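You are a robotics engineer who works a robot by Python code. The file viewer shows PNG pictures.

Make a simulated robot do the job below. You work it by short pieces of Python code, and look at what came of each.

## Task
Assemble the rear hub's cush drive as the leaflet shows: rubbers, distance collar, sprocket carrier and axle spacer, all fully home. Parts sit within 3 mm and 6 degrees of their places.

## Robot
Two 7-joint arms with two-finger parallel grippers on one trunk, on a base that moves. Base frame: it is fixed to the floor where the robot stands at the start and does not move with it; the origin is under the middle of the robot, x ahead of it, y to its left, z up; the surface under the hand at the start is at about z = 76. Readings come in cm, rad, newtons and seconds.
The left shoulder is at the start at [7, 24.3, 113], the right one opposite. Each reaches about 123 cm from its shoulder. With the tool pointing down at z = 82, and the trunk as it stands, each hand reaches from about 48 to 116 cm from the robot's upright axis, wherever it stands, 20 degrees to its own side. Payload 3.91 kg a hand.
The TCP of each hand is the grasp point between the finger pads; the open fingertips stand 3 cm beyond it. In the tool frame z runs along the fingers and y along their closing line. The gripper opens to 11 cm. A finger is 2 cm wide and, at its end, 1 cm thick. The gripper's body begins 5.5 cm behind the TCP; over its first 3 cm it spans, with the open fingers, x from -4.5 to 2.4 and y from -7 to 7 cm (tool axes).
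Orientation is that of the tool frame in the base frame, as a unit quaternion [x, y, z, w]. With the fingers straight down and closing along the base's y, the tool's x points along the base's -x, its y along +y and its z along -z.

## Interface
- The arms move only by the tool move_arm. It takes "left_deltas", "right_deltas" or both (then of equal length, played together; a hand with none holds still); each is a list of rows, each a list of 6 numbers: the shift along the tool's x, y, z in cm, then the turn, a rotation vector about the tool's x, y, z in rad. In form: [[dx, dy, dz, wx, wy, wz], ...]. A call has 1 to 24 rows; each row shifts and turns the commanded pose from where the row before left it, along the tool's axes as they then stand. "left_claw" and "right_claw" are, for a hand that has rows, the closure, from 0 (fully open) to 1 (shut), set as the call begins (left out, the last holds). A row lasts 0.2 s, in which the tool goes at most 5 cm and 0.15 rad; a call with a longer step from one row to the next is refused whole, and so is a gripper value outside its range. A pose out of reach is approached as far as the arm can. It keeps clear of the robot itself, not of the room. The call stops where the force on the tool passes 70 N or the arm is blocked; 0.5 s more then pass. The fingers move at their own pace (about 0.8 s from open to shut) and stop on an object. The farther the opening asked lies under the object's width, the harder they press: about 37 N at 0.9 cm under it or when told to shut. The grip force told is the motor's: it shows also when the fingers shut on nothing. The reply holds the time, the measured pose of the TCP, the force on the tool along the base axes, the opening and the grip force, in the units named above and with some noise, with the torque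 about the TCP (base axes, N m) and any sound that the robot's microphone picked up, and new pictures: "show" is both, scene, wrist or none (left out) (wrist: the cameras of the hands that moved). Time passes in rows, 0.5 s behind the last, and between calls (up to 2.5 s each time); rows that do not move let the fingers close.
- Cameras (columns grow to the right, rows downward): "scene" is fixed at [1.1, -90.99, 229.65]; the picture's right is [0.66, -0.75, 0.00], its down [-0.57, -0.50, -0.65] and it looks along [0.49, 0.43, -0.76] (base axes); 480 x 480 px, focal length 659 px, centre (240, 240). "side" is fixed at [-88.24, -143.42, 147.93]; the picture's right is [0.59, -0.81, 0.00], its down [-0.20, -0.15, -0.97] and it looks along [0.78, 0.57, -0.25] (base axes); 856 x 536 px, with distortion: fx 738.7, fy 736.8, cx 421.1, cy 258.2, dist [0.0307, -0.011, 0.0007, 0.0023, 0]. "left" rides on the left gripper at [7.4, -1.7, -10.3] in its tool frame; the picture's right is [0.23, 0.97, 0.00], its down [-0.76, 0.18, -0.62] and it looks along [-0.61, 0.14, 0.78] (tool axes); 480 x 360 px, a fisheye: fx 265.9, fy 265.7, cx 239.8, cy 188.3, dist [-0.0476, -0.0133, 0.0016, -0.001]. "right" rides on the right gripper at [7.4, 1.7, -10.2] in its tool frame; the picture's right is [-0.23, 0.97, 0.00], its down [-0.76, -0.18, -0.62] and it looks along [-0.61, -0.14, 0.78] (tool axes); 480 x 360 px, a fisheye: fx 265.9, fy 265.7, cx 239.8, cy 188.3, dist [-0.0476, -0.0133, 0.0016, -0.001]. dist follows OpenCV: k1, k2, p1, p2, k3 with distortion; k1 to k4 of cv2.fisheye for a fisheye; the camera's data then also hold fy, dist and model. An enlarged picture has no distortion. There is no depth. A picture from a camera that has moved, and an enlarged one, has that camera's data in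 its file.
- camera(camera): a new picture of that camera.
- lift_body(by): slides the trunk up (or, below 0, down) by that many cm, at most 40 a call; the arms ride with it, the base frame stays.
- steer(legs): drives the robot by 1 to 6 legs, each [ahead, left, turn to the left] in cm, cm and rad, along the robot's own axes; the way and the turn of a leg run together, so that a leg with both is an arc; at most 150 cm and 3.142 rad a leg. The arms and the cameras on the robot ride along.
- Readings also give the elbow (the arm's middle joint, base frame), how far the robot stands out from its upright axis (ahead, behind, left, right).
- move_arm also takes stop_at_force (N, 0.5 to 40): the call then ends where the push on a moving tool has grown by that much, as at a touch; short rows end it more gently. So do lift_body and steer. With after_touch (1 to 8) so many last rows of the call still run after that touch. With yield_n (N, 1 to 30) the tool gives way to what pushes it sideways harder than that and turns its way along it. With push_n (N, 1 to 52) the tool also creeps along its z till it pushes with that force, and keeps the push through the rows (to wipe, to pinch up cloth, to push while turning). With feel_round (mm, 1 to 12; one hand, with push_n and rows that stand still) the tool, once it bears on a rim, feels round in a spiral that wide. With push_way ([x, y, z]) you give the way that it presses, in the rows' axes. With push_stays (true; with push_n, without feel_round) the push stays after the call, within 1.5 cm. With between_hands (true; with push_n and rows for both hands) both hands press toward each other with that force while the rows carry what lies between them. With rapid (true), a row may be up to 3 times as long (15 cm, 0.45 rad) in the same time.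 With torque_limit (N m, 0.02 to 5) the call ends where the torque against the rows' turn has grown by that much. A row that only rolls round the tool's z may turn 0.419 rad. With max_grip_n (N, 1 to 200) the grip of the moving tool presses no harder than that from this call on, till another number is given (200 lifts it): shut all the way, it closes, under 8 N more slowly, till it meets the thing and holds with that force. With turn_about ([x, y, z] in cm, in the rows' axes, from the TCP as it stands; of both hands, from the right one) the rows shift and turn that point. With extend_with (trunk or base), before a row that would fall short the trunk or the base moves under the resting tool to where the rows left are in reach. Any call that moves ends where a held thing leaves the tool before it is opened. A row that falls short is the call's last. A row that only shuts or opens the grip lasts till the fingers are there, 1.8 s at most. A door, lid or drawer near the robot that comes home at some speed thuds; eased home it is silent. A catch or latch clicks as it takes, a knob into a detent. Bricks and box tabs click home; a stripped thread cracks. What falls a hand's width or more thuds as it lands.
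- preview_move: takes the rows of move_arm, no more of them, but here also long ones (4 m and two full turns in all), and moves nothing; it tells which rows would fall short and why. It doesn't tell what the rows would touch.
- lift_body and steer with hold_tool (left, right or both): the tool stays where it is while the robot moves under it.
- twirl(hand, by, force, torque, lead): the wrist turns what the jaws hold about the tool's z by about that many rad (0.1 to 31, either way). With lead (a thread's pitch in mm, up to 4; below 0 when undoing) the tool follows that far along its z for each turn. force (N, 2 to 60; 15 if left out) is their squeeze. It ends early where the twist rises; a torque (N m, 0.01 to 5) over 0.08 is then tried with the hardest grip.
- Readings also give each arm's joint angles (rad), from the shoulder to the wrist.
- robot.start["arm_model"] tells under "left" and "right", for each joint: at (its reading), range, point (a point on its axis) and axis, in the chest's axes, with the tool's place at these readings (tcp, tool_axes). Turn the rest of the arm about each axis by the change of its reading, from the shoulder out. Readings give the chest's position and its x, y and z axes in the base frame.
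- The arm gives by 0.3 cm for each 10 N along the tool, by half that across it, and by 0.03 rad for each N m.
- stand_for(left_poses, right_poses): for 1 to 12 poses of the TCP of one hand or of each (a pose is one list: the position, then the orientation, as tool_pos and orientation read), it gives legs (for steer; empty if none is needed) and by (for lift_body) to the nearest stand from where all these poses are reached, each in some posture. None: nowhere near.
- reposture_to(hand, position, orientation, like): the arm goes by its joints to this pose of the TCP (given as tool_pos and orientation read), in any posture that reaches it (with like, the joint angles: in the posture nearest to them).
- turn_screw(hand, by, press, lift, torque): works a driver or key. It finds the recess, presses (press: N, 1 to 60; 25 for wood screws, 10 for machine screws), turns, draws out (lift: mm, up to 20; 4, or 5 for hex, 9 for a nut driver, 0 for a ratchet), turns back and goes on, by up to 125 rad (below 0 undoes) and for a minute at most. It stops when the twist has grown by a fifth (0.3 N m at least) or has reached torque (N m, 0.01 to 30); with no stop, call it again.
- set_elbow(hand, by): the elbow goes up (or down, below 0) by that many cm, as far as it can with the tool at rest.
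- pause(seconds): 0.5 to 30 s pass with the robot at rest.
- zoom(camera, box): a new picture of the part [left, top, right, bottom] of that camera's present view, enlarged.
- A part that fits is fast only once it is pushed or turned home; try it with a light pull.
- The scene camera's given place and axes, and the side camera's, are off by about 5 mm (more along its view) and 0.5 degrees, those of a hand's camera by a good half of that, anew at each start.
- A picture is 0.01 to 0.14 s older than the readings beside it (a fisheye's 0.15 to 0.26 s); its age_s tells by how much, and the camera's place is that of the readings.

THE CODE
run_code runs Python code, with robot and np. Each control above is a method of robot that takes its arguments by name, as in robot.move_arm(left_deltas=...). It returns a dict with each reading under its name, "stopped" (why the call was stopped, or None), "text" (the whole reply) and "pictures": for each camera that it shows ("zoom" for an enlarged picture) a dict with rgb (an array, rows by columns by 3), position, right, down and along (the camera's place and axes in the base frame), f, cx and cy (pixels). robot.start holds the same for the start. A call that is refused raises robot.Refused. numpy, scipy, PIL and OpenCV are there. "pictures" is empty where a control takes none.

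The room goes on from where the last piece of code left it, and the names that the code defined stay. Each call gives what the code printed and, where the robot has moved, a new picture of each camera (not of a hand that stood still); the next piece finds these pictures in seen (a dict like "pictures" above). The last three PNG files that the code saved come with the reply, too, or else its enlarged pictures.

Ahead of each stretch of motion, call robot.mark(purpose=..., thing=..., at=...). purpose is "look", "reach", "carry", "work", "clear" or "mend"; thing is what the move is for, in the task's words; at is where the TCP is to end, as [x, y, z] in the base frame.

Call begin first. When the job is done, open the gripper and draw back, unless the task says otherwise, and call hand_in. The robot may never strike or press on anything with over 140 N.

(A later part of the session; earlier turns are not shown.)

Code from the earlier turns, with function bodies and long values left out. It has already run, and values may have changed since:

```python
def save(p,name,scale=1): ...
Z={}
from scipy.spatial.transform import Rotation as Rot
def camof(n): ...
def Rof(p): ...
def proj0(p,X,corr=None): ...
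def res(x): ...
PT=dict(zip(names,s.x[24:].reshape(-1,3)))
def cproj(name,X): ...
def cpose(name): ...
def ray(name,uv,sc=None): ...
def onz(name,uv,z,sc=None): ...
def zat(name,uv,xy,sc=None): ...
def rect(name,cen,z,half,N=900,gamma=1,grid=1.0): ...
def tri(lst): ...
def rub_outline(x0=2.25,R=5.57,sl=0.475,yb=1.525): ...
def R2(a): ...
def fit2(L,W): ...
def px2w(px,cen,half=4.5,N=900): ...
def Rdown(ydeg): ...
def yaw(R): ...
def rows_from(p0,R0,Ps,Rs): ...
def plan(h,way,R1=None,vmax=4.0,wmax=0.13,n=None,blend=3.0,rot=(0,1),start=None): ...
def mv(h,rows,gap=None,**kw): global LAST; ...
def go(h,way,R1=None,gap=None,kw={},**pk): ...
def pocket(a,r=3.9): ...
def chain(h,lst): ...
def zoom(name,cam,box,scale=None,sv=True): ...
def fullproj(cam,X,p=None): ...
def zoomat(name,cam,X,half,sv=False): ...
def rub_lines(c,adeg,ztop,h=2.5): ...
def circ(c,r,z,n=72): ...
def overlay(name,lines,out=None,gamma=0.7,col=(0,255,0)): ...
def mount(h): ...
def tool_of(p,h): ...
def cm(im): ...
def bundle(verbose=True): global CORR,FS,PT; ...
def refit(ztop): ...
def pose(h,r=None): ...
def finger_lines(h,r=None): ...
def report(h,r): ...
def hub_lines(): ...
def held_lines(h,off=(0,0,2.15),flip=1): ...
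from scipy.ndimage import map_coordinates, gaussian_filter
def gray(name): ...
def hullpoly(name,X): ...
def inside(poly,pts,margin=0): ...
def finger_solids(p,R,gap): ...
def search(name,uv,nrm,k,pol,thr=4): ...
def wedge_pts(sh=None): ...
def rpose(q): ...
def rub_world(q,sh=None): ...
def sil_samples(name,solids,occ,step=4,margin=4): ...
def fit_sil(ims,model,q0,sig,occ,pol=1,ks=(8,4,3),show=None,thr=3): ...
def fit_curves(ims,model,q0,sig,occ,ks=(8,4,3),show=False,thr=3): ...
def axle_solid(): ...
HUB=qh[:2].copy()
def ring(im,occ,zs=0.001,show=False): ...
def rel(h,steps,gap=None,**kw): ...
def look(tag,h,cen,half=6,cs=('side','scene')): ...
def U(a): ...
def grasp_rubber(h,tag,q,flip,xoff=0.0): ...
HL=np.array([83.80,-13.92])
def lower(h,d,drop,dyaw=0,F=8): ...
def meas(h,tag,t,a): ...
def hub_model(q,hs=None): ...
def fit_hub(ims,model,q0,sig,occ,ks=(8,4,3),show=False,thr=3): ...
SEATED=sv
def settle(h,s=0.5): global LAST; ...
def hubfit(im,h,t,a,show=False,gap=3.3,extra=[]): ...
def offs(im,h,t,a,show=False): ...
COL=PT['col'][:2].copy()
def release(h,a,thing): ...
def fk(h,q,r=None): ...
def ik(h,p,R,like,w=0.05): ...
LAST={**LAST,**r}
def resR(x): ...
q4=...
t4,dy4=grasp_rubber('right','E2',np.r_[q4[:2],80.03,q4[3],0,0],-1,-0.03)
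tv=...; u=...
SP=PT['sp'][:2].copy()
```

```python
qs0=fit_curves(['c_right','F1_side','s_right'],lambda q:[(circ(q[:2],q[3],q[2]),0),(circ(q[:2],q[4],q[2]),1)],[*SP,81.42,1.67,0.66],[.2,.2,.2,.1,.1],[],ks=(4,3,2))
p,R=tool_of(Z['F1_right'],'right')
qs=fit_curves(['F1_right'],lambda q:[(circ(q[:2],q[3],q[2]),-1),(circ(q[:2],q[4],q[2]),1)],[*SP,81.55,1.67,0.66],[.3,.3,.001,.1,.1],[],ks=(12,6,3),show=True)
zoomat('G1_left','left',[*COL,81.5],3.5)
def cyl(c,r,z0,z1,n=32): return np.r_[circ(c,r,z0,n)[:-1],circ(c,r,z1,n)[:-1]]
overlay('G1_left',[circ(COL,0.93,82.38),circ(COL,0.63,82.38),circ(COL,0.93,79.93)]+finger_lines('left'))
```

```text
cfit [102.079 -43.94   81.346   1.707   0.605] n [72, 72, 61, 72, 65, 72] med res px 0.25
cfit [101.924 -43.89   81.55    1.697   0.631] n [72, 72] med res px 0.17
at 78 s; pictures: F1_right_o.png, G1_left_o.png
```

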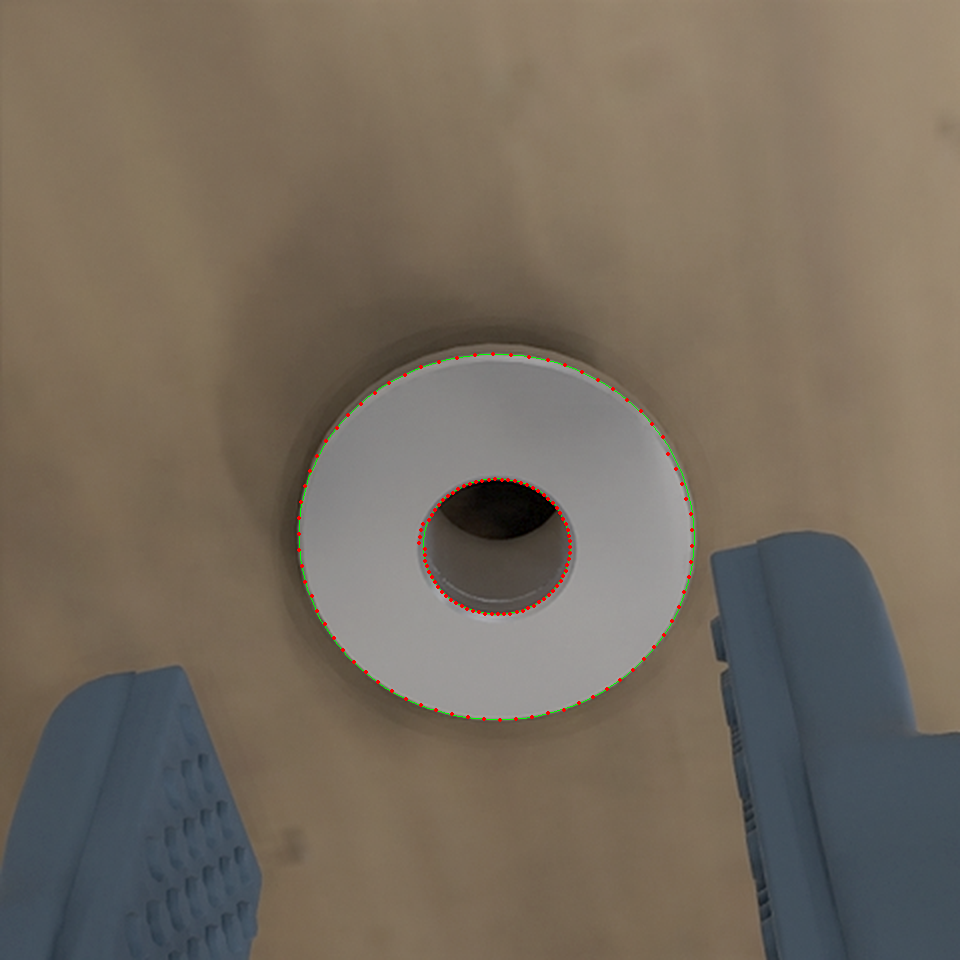

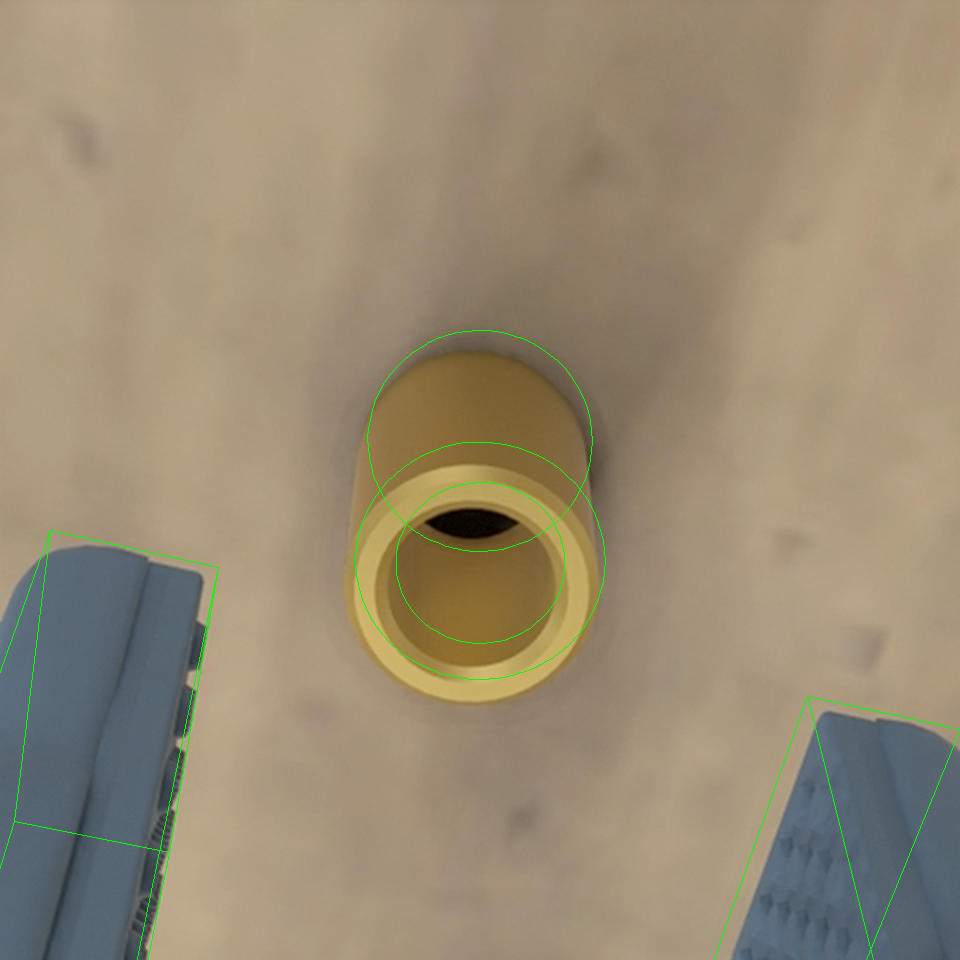

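```python
R=Rdown(164.8); tgt=np.array([*qs[:2],81.55])-R@np.array([-0.04,0,2.25])
r=go('right',[tgt],R,gap=5.0,n=4)
r=mv('right',[[0]*6],gap=0,max_grip_n=25)
def spacer_in_tool(tag,z0=2.25,show=True):
    p,R=pose('right'); zoomat(tag,'right',p+R[:,2]*z0,3.5); p,R=tool_of(Z[tag],'right')
    def M(q):
        Q=Rot.from_euler('xy',q[3:5],degrees=True).as_matrix()
        return [((circ((0,0),r_,0)*[1,-1,1]@Q.T+q[:3])@R.T+p,pl) for r_,pl in((1.697,-1),(0.631,1))]
    return fit_curves([tag],M,[0,0,z0,0,0],[.3,.3,.3,2,2],finger_solids(p,R,3.4),ks=(12,6,3),show=show)
ts=spacer_in_tool('F2')
if 3.1<LAST['right_finger_gap']<3.5:
    robot.mark(purpose='carry',thing='axle spacer',at=[93,-43,110])
    r=go('right',[[*(tgt[:2]+[-0.3,-0.6]),93],[93,-43,110]],R,blend=6)
    print(LAST['right_joint angles'],LAST['right_elbow'])
    ts=spacer_in_tool('F3',ts[2])
```

```text
rows 4
t 79.4 right pos [101.961 -43.908  83.777] (read [102.06, -43.97, 83.56] ) yaw 164.78 ztilt [0.108 0.177] F [-0.5, 0.8, -0.4] T [0.03, -0.01, 0.01] gap 5.0 grip 0.1 stopped None
  | right joints allow a turn about the tool's z of: [4.014, -1.92]
t 80.7 right pos [101.95  -43.927  83.798] (read [102.05, -43.98, 83.59] ) yaw 164.79 ztilt [0.167 0.068] F [0.5, 0.2, 0.4] T [0.04, -0.01, -0.05] gap 3.28 grip 22.1 stopped None
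  | right joints allow a turn about the tool's z of: [4.014, -1.92]
cfit [-0.116 -0.006  2.238 -0.107 -0.076] n [52, 68] med res px 0.14
rows 9
t 83.6 right pos [ 92.982 -42.799 110.301] (read [93.03, -42.85, 110.13] ) yaw 164.73 ztilt [-0.139 -0.259] F [0.6, 0.2, -0.4] T [0.03, 0.0, 0.02] gap 3.28 grip 22.0 stopped None
  | right joints allow a turn about the tool's z of: [3.84, -2.094]
[1.655, 0.808, -1.358, 1.272, 1.534, -1.841, -0.841] [46.64, -60.67, 116.86]
cfit [-0.112  0.001  2.229 -0.15  -0.107] n [46, 65] med res px 0.27
at 84 s; pictures: scene, right, side, F2_o.png, F3_o.png
```

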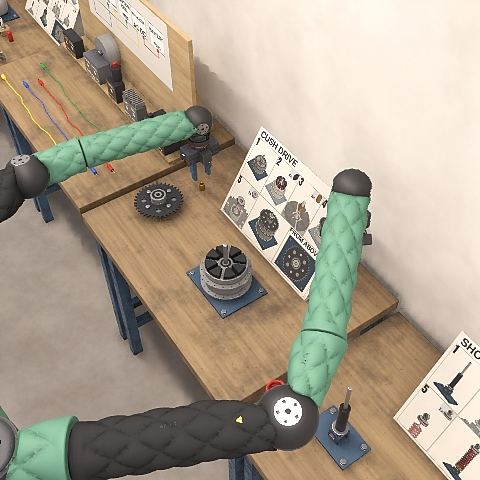

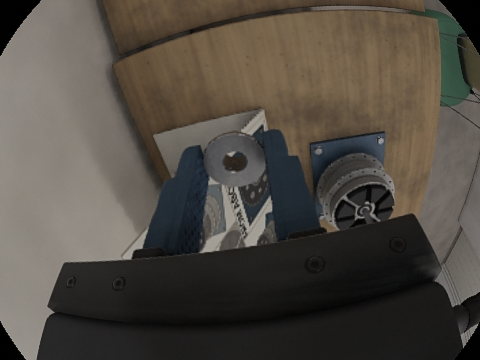

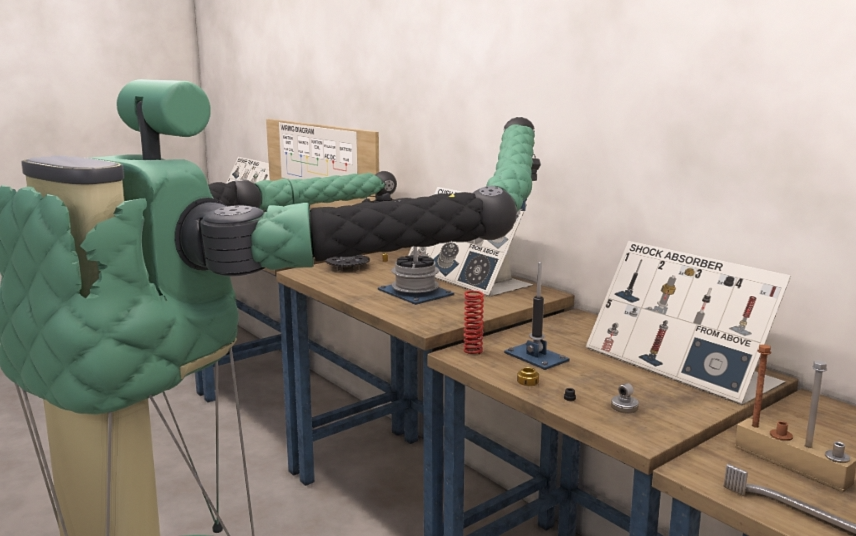

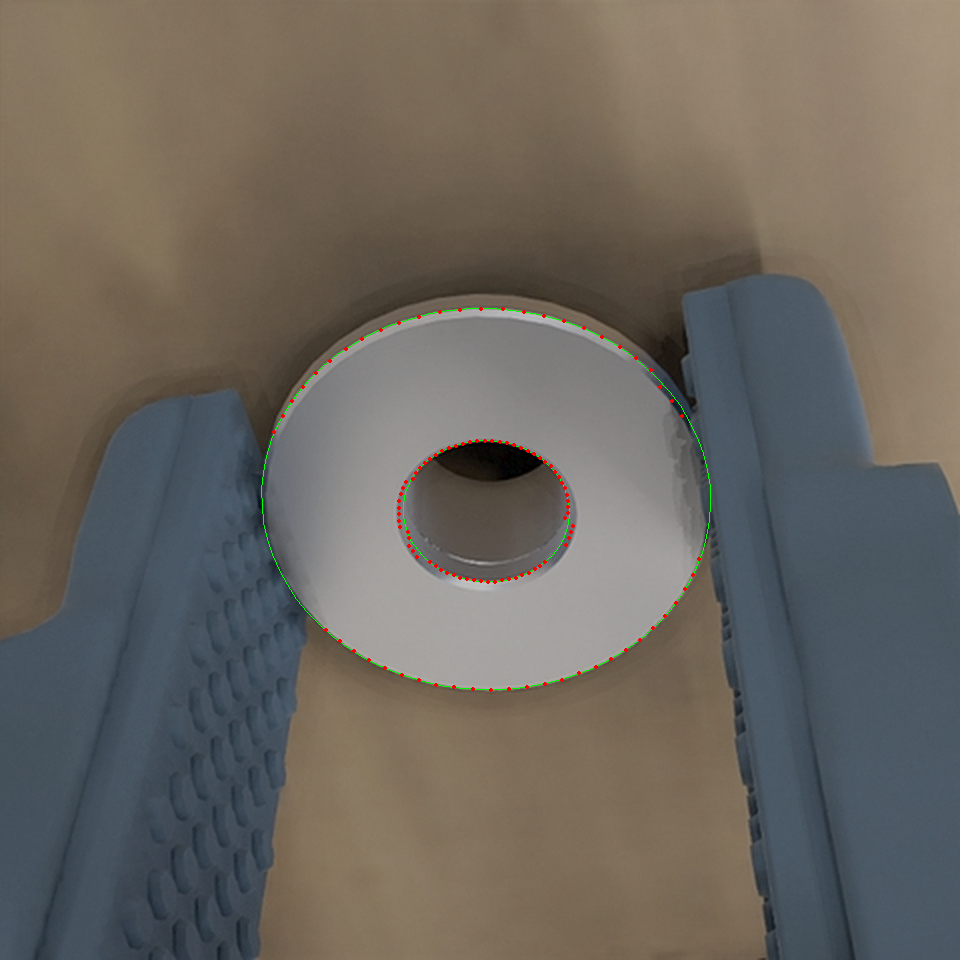

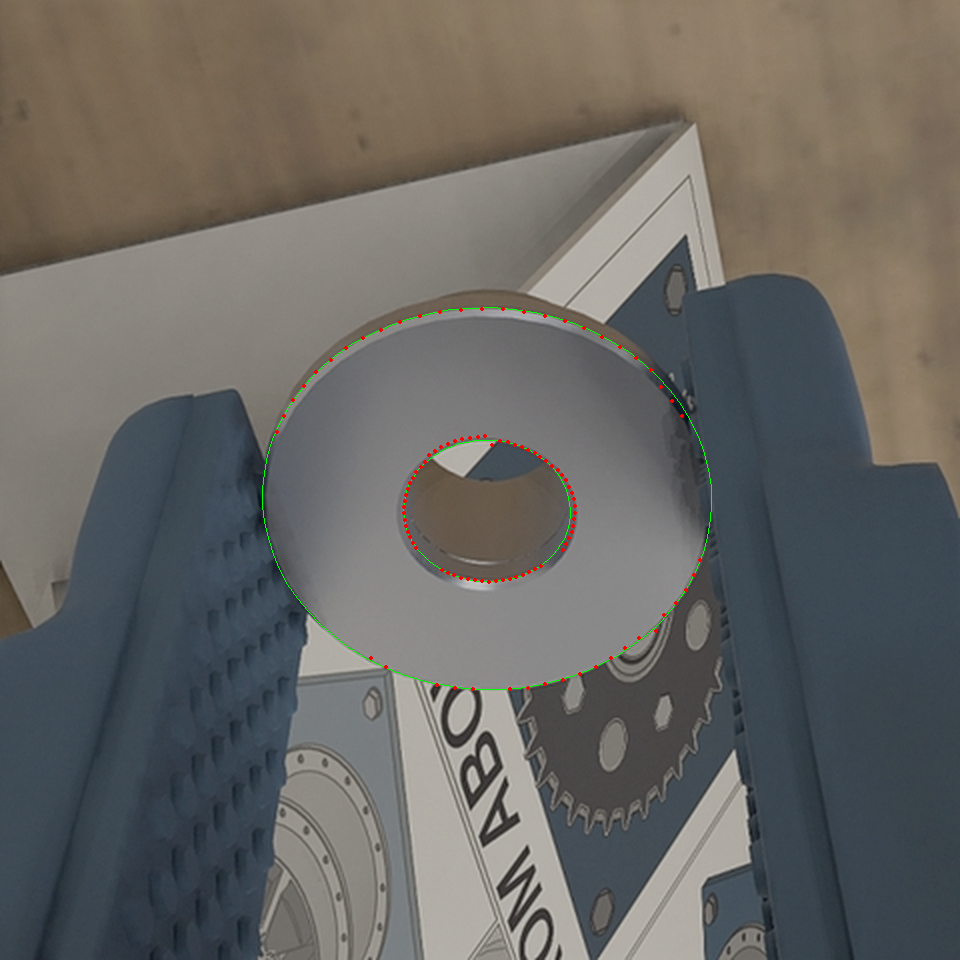

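```python
def useblue(n): 
    a=Z[n]['rgb'].astype(float); Z[n]['g']=gaussian_filter(255*a[...,2]/(a.sum(2)+10),0.7)*3
CS=dict(r=0.935,h=2.5,ch=0.06)
def collar_solid(q,cs=None):
    cs=cs or CS; o=(0,0); r_,h_,c_=cs['r'],cs['h'],cs['ch']
    X=np.concatenate([circ(o,a,z,40)[:-1] for a,z in((r_-c_,0),(r_,c_),(r_,h_-c_),(r_-c_,h_))])
    Q=Rot.from_euler('xy',q[3:5],degrees=True).as_matrix() if len(q)>3 else np.eye(3)
    return [X@Q.T+np.array(q[:3])]
settle('left')
zoomat('G1_left','left',[*COL,81.5],3.5)
for n in('G1_left','c_left','s_left','h_col'): useblue(n)
qc0=fit_sil(['c_left','s_left','h_col'],lambda q:collar_solid(q[:3],dict(r=q[3],h=q[4],ch=0.06)),[*COL,79.9,.935,2.5],[.2,.2,.2,.05,.1],[],ks=(4,3,2))
CS.update(r=qc0[3],h=qc0[4])
qc=fit_sil(['G1_left'],collar_solid,[*COL,79.9],[.3,.3,.05],[],ks=(14,6,3),show=True)
```

```text
t 84.1 left pos [107.222  17.044  88.689] (read [107.3, 17.12, 88.63] ) yaw -15.21 ztilt [-0.089  0.317] F [0.5, -1.1, 0.0] T [0.0, 0.01, -0.01] gap 3.68 grip 0.1 stopped None
fit [107.25   17.068  79.808   0.929   2.63 ] n [12, 55, 64] med res px 0.25
fit [107.154  17.002  80.144] n [112] med res px 0.21
at 84 s; pictures: scene, side, G1_left_o.png
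```

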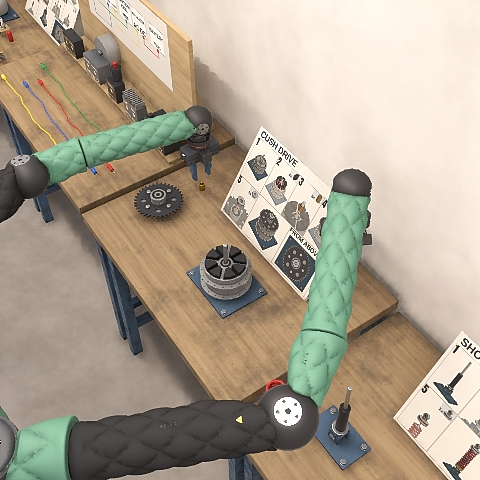

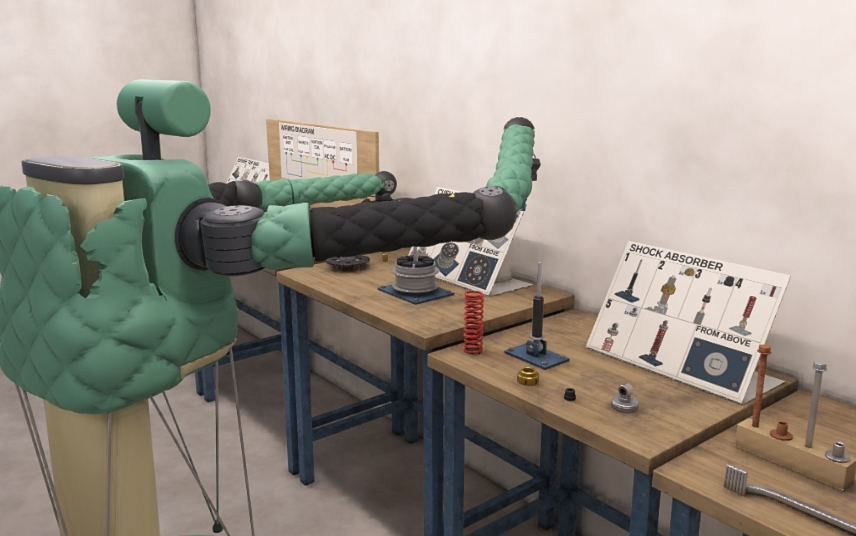

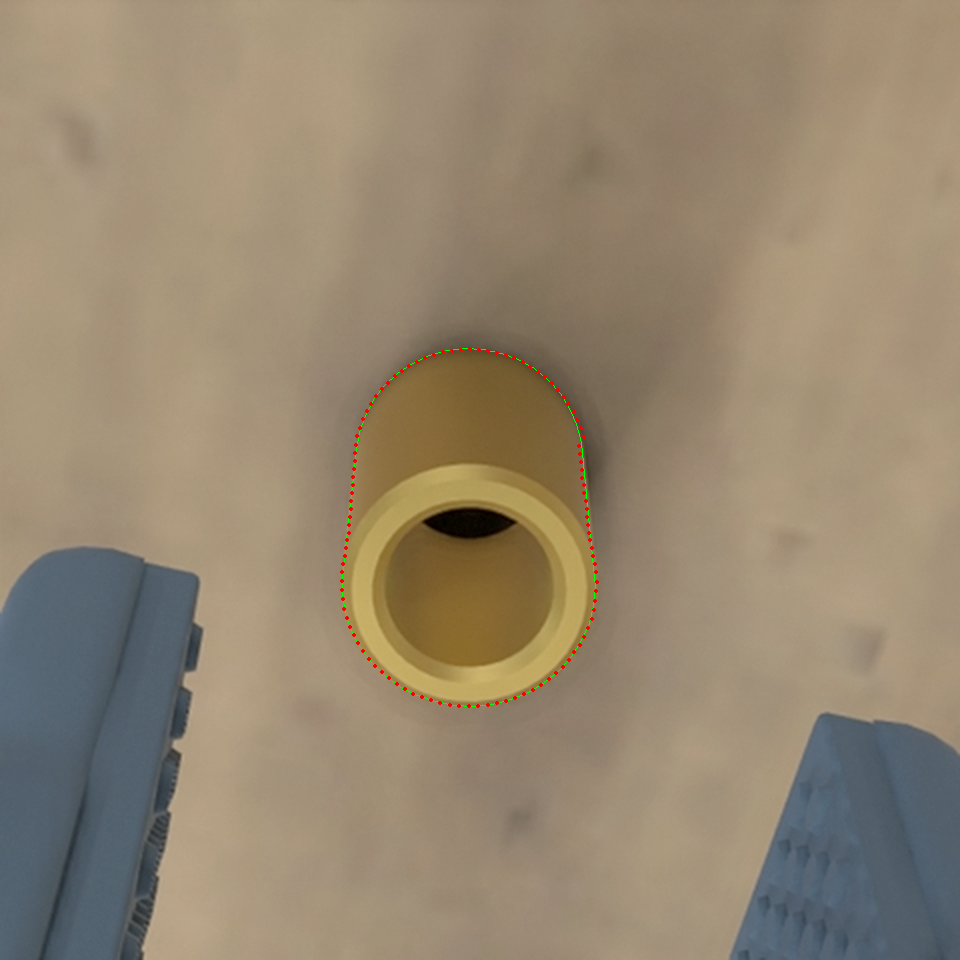

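```python
CS.update(r=0.935,h=2.57)
qc=fit_sil(['G1_left'],lambda q:collar_solid([*q,80.0]),COL,[.3,.3],[],ks=(14,6,3))
R=Rdown(-15.2); tgt=np.array([*qc[:2],80.0])-R@np.array([-0.1,0.03,4.25])
robot.mark(purpose='reach',thing='distance collar',at=tgt.tolist())
r=go('left',[tgt],R,n=4)
r=mv('left',[[0]*6],gap=0,max_grip_n=25)
def collar_in_tool(tag,t0,show=True):
    p,R=pose('left'); zoomat(tag,'left',p+R[:,2]*3,3.5); useblue(tag); p,R=tool_of(Z[tag],'left')
    M=lambda q:[(collar_solid([0,0,0,*q[3:5]])[0]*[1,-1,-1]+q[:3])@R.T+p]
    return fit_sil([tag],M,t0,[.3,.3,.1,1,1],finger_solids(p,R,1.87),ks=(14,6,3),show=show)
tc=collar_in_tool('G2',[-0.1,0,4.25,0,0])
if 1.6<LAST['left_finger_gap']<2.0:
    tg=HL-(R@tc[:3])[:2]
    robot.mark(purpose='carry',thing='distance collar',at=[*tg,93.5])
    r=go('left',[[*tgt[:2],95],[*(tg+[7,9.5]),104],[*tg,104],[*tg,101.7]],R,blend=[6,6,1.8],vmax=3.8)
    settle('left')
    look('G3','left',[*HUB,93],7.5,cs=('side','scene'))
    p,R=tool_of(Z['G3_left'],'left')
    hq=hubfit('G3_left','left',None,0,show=True,gap=1.87,extra=[(collar_solid([0,0,0])[0]*[1,-1,-1]+tc[:3])@R.T+p])
    print('collar bottom rel hub',p+R@tc[:3]-hq[:3])
    for c in['side','scene']: overlay('G3_'+c,[])
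```

```text
fit [107.146  16.917] n [110] med res px 0.49
rows 4
t 85.4 left pos [107.147  17.105  83.988] (read [107.25, 17.01, 84.24] ) yaw -15.24 ztilt [0.231 0.156] F [0.8, 0.1, 0.0] T [-0.04, 0.01, 0.03] gap 3.68 grip 0.0 stopped None
  | left joints allow a turn about the tool's z of: [1.571, -4.363]
t 86.6 left pos [107.058  16.979  84.18 ] (read [107.14, 17.01, 84.33] ) yaw -15.28 ztilt [0.16  0.068] F [-0.2, 0.4, 1.8] T [-0.01, -0.02, -0.01] gap 1.81 grip 21.4 stopped None
  | left joints allow a turn about the tool's z of: [1.571, -4.363]
fit [-0.048  0.013  4.137 -0.394  0.078] n [61] med res px 0.16
rows 16
t 90.3 left pos [ 83.869 -13.679 101.781] (read [83.99, -13.73, 102.09] ) yaw -15.07 ztilt [ 0.008 -0.081] F [0.3, -0.2, -0.7] T [0.02, 0.0, -0.03] gap 1.81 grip 21.6 stopped None
  | left joints allow a turn about the tool's z of: [2.269, -3.665]
t 90.8 left pos [ 83.89  -13.685 101.768] (read [84.0, -13.74, 102.08] ) yaw -15.09 ztilt [-0.024 -0.06 ] F [0.2, 0.6, -0.9] T [0.0, 0.01, 0.01] gap 1.81 grip 21.0 stopped None
cfit [ 83.812 -13.77   89.303] n [56, 46] med res px 0.09
hub [ 83.813 -13.769  89.288   0.029] n 132 med res px 0.24
collar bottom rel hub [0.075 0.03  8.343]
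at 91 s; pictures: scene, left, side, G3_left_o.png, G3_side_o.png, G3_scene_o.png
```

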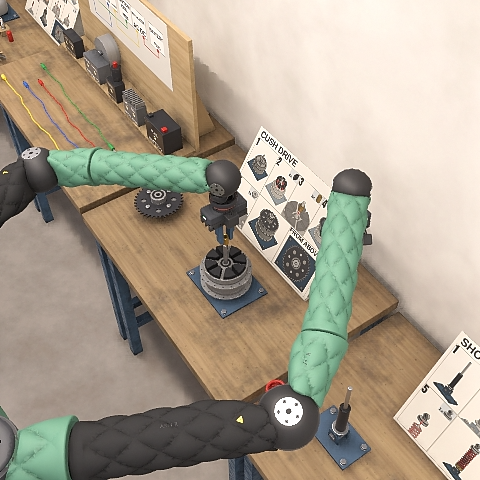

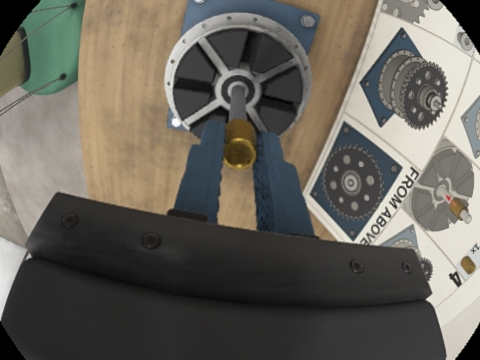

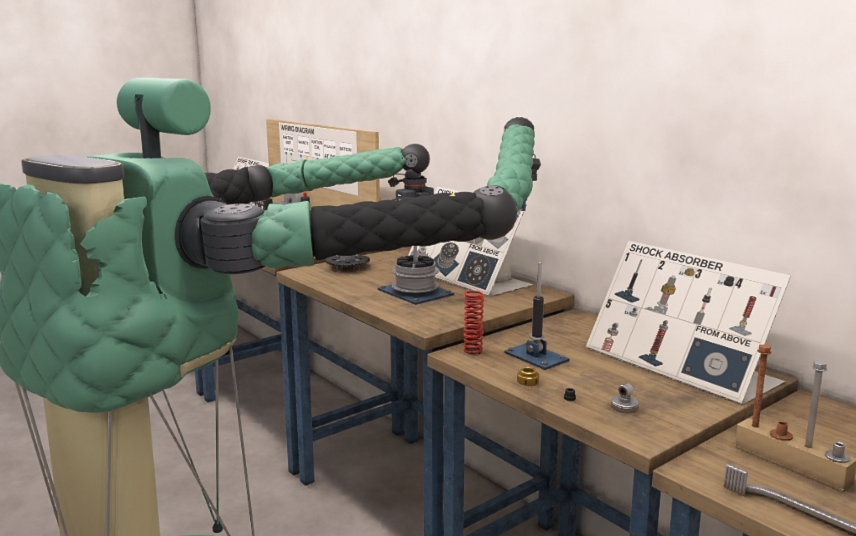

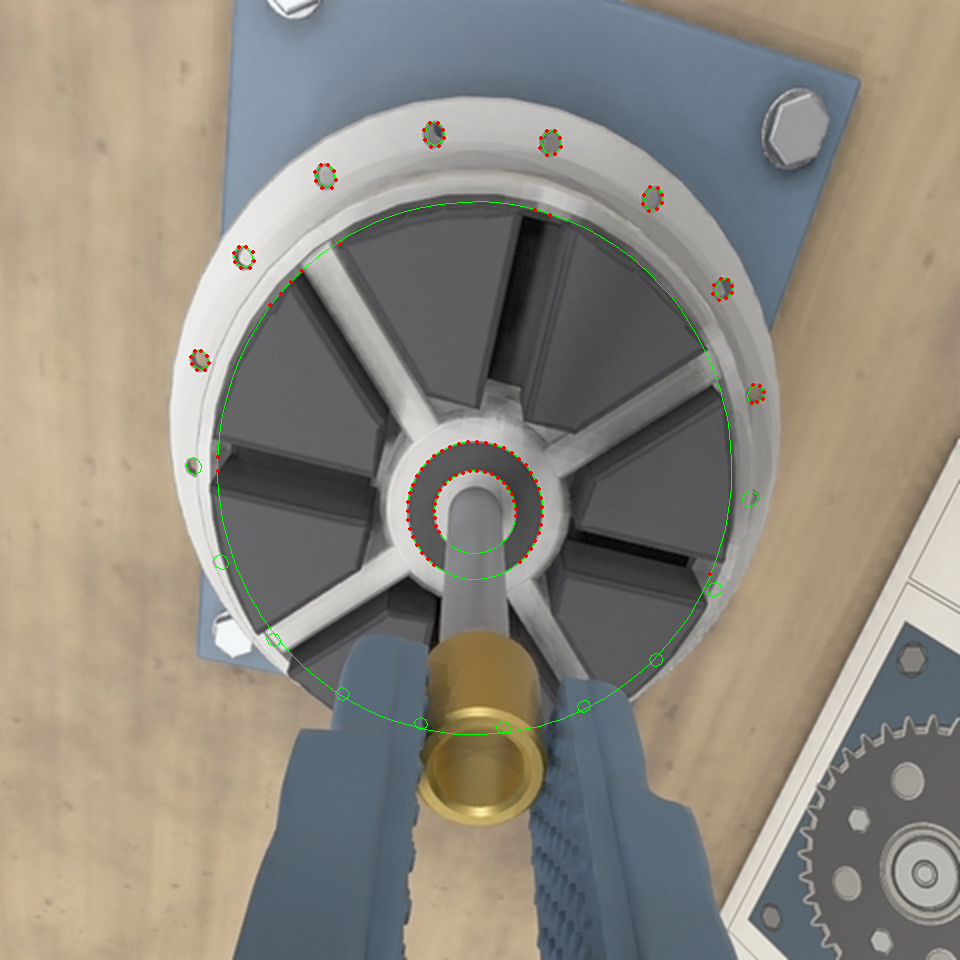

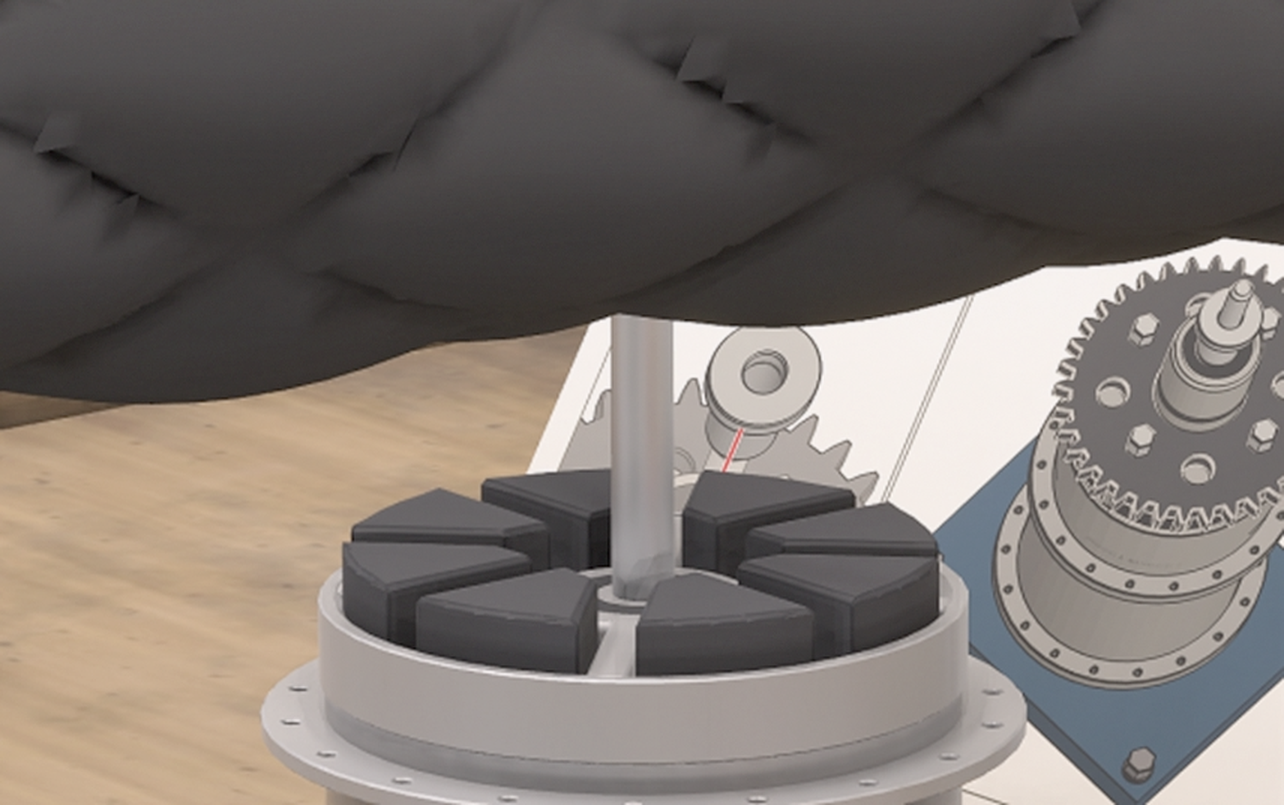

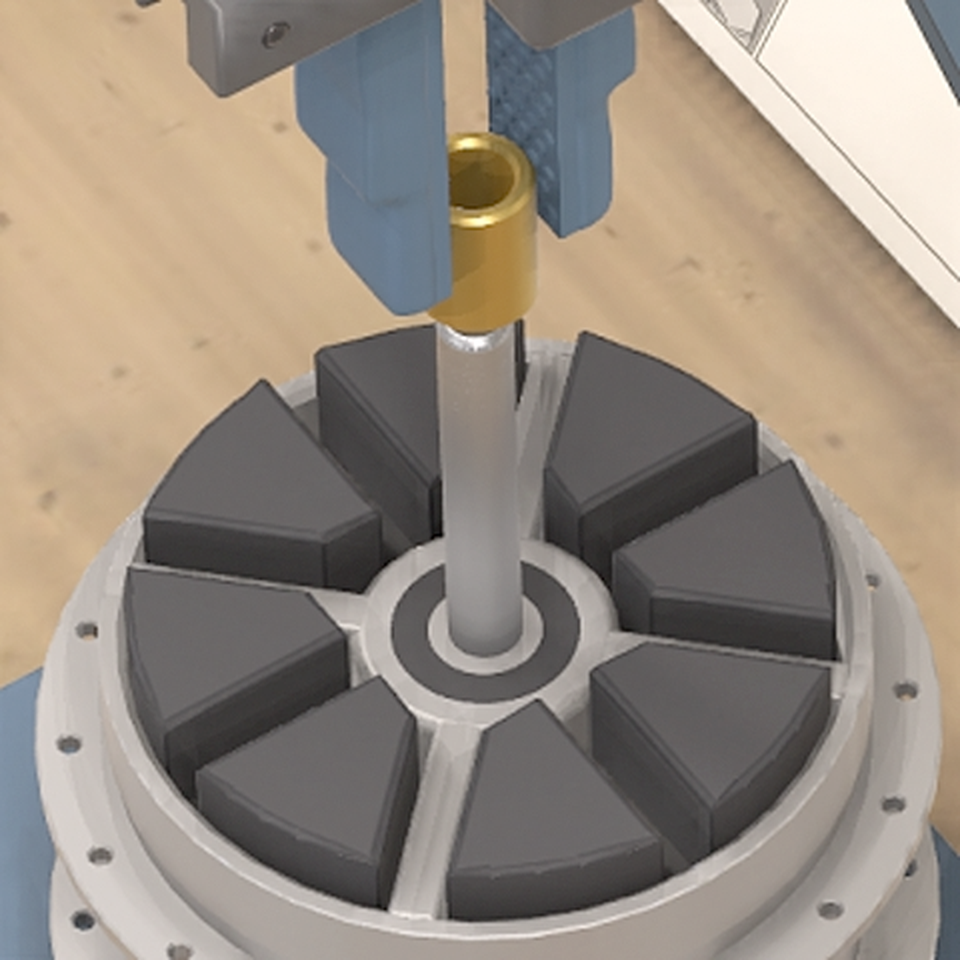

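```python
zs=[0.3,0.3,0.3,0.35,0.4]+[0.48]*13+[0.3,0.25,0.2,0.2]
print(sum(zs),len(zs))
r=rel('left',[((-0.05 if i==0 else 0),(-0.02 if i==0 else 0),-z) for i,z in enumerate(zs)],stop_at_force=9)
settle('left')
look('G4','left',[*HUB,91],7,cs=('side','scene'))
p,R=tool_of(Z['G4_left'],'left')
print('collar bottom',p+R@tc[:3])
for c in['left','side','scene']: overlay('G4_'+c,[])
```

```text
8.84 22
t 95.8 left pos [ 83.868 -13.815  93.416] (read [83.85, -13.75, 93.64] ) yaw -15.20 ztilt [-0.017  0.105] F [-0.8, 1.5, 0.8] T [0.0, 0.02, 0.0] gap 1.81 grip 21.0 stopped stopped in row 22 (left hand): the force on the tool changed by as much as was asked; the commanded pose now lies on the row's line, as far along as the tool got
  | left joints allow a turn about the tool's z of: [2.269, -3.665]
  | stopped in row 22 (left hand): the force on the tool changed by as much as was asked; the commanded pose now lies on the row's line, as far along as the tool got
t 96.3 left pos [ 83.813 -13.861  93.513] (read [83.8, -13.74, 93.64] ) yaw -15.15 ztilt [0.034 0.127] F [1.3, 0.4, -0.5] T [0.04, 0.01, 0.0] gap 1.77 grip 21.0 stopped None
collar bottom [ 83.816 -13.901  89.376]
at 96 s; pictures: scene, left, side, G4_left_o.png, G4_side_o.png, G4_scene_o.png
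```

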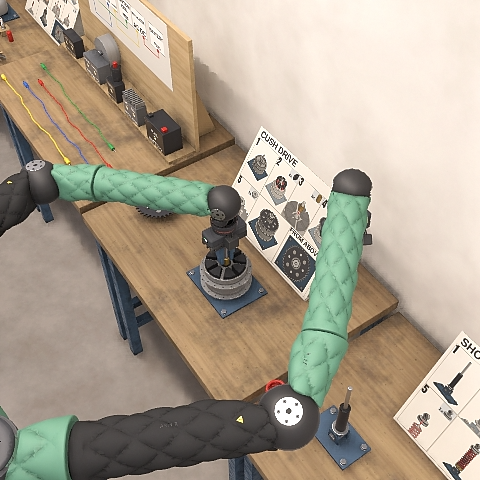

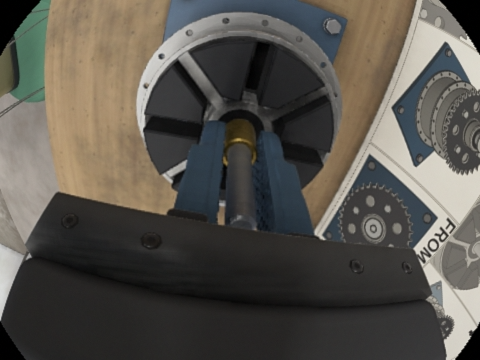

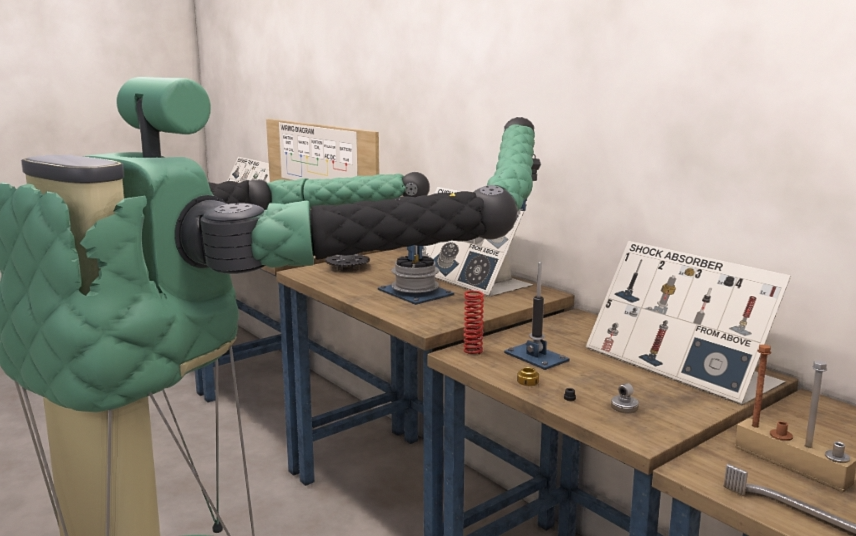

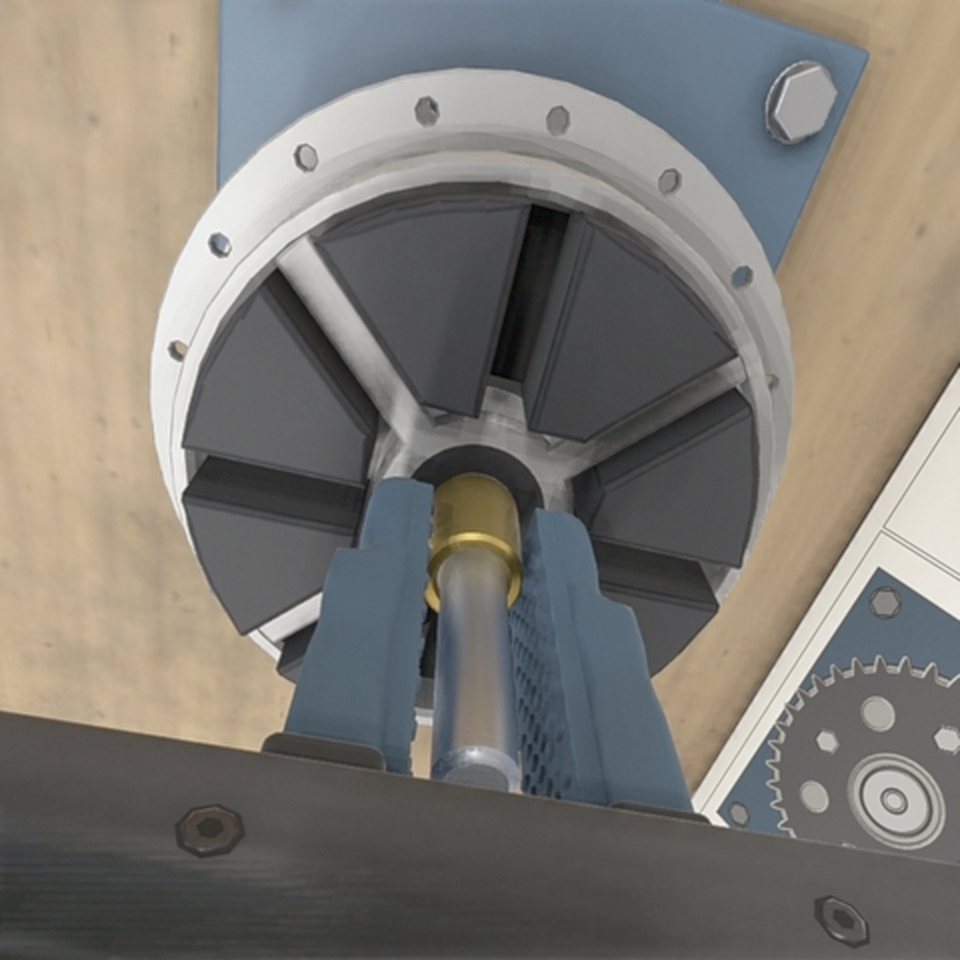

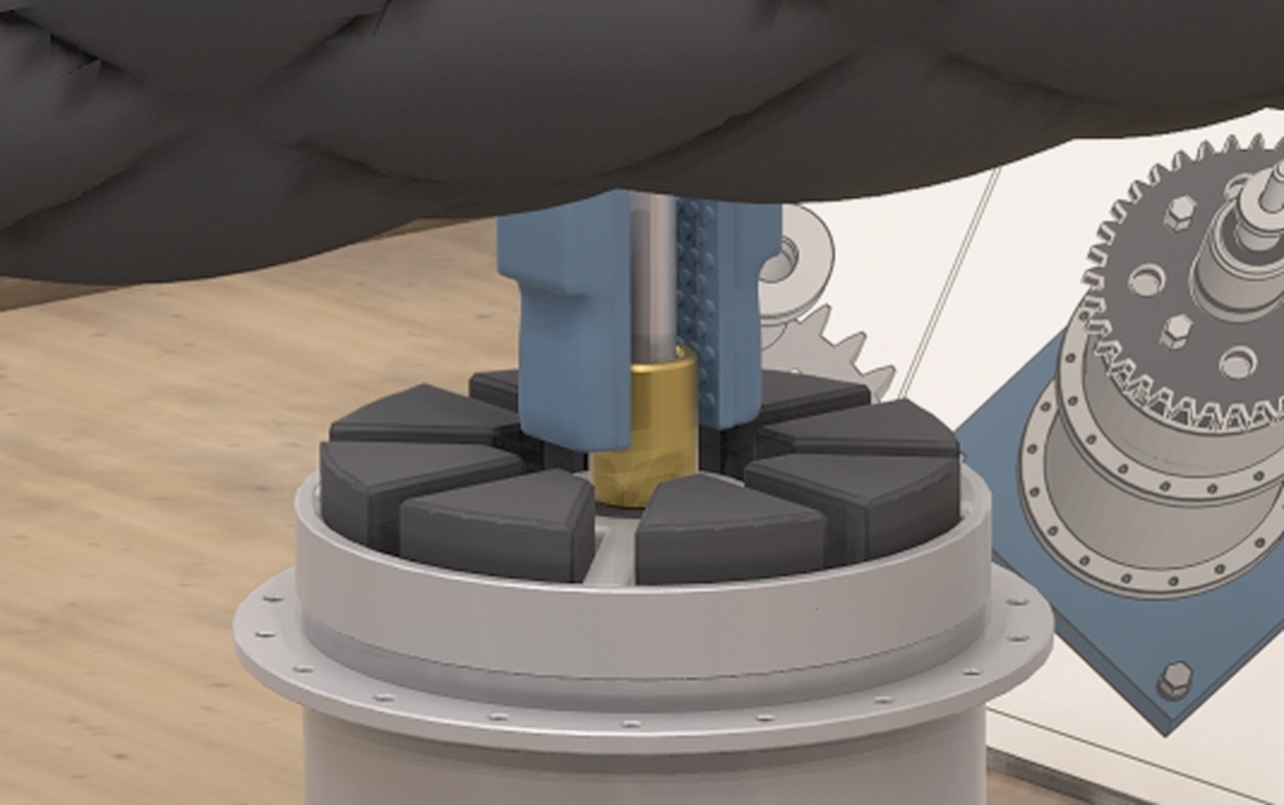

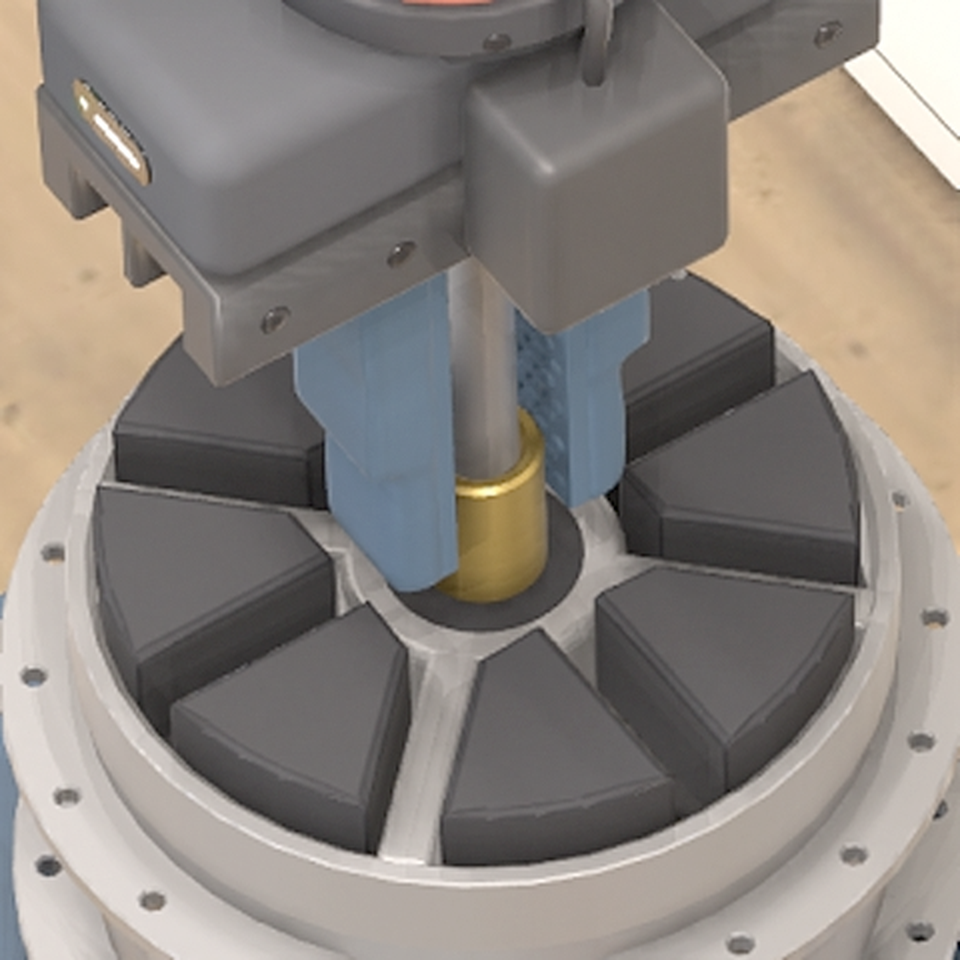

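```python
CAR=PT['car'][:2].copy()
p,R=pose('left')
robot.mark(purpose='clear',thing='distance collar',at=[*p[:2],101.5])
r=rel('left',[(0,0,0),(0,0,0.15),(0,0,0.6),(0,0,1.5),(0,0,2.5),(0,0,2.2),(0,0,1.0)],gap=6.2)
p,R=pose('left')
if r['stopped'] is None and p[2]>100.8:
    robot.mark(purpose='reach',thing='sprocket carrier',at=[*CAR,86.5])
    r=go('left',[[*(p[:2]+[2,8]),102],[*CAR,97],[*CAR,90.5]],Rdown(-1.2),blend=[4,5])
    settle('left')
    look('H1','left',[*CAR,83.5],8.5,cs=('side','scene'))
    save(Z['H1_left'],'a.png',2); save(Z['H1_side'],'b.png',1.5)
    zoomat('H1_hub','side',[*HUB,90.5],5,sv=True)
```

```text
t 98.8 left pos [ 83.941 -13.906 101.36 ] (read [83.97, -13.76, 101.57] ) yaw -15.17 ztilt [-0.076  0.152] F [-1.1, -0.2, 0.7] T [-0.02, 0.02, 0.01] gap 6.26 grip 0.0 stopped None
  | left joints allow a turn about the tool's z of: [2.269, -3.665]
rows 13
t 102.1 left pos [92.826 22.223 90.355] (read [92.76, 22.35, 90.45] ) yaw -1.25 ztilt [-0.075 -0.285] F [0.6, -0.3, -0.7] T [-0.01, 0.0, 0.02] gap 6.26 grip 0.1 stopped None
  | left joints allow a turn about the tool's z of: [2.094, -3.84]
t 102.6 left pos [92.823 22.253 90.305] (read [92.75, 22.39, 90.4] ) yaw -1.26 ztilt [-0.085 -0.286] F [0.1, 0.1, -0.3] T [0.0, -0.02, -0.03] gap 6.26 grip 0.0 stopped None
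at 103 s; pictures: scene, left, side, a.png, b.png, H1_hub.png
```

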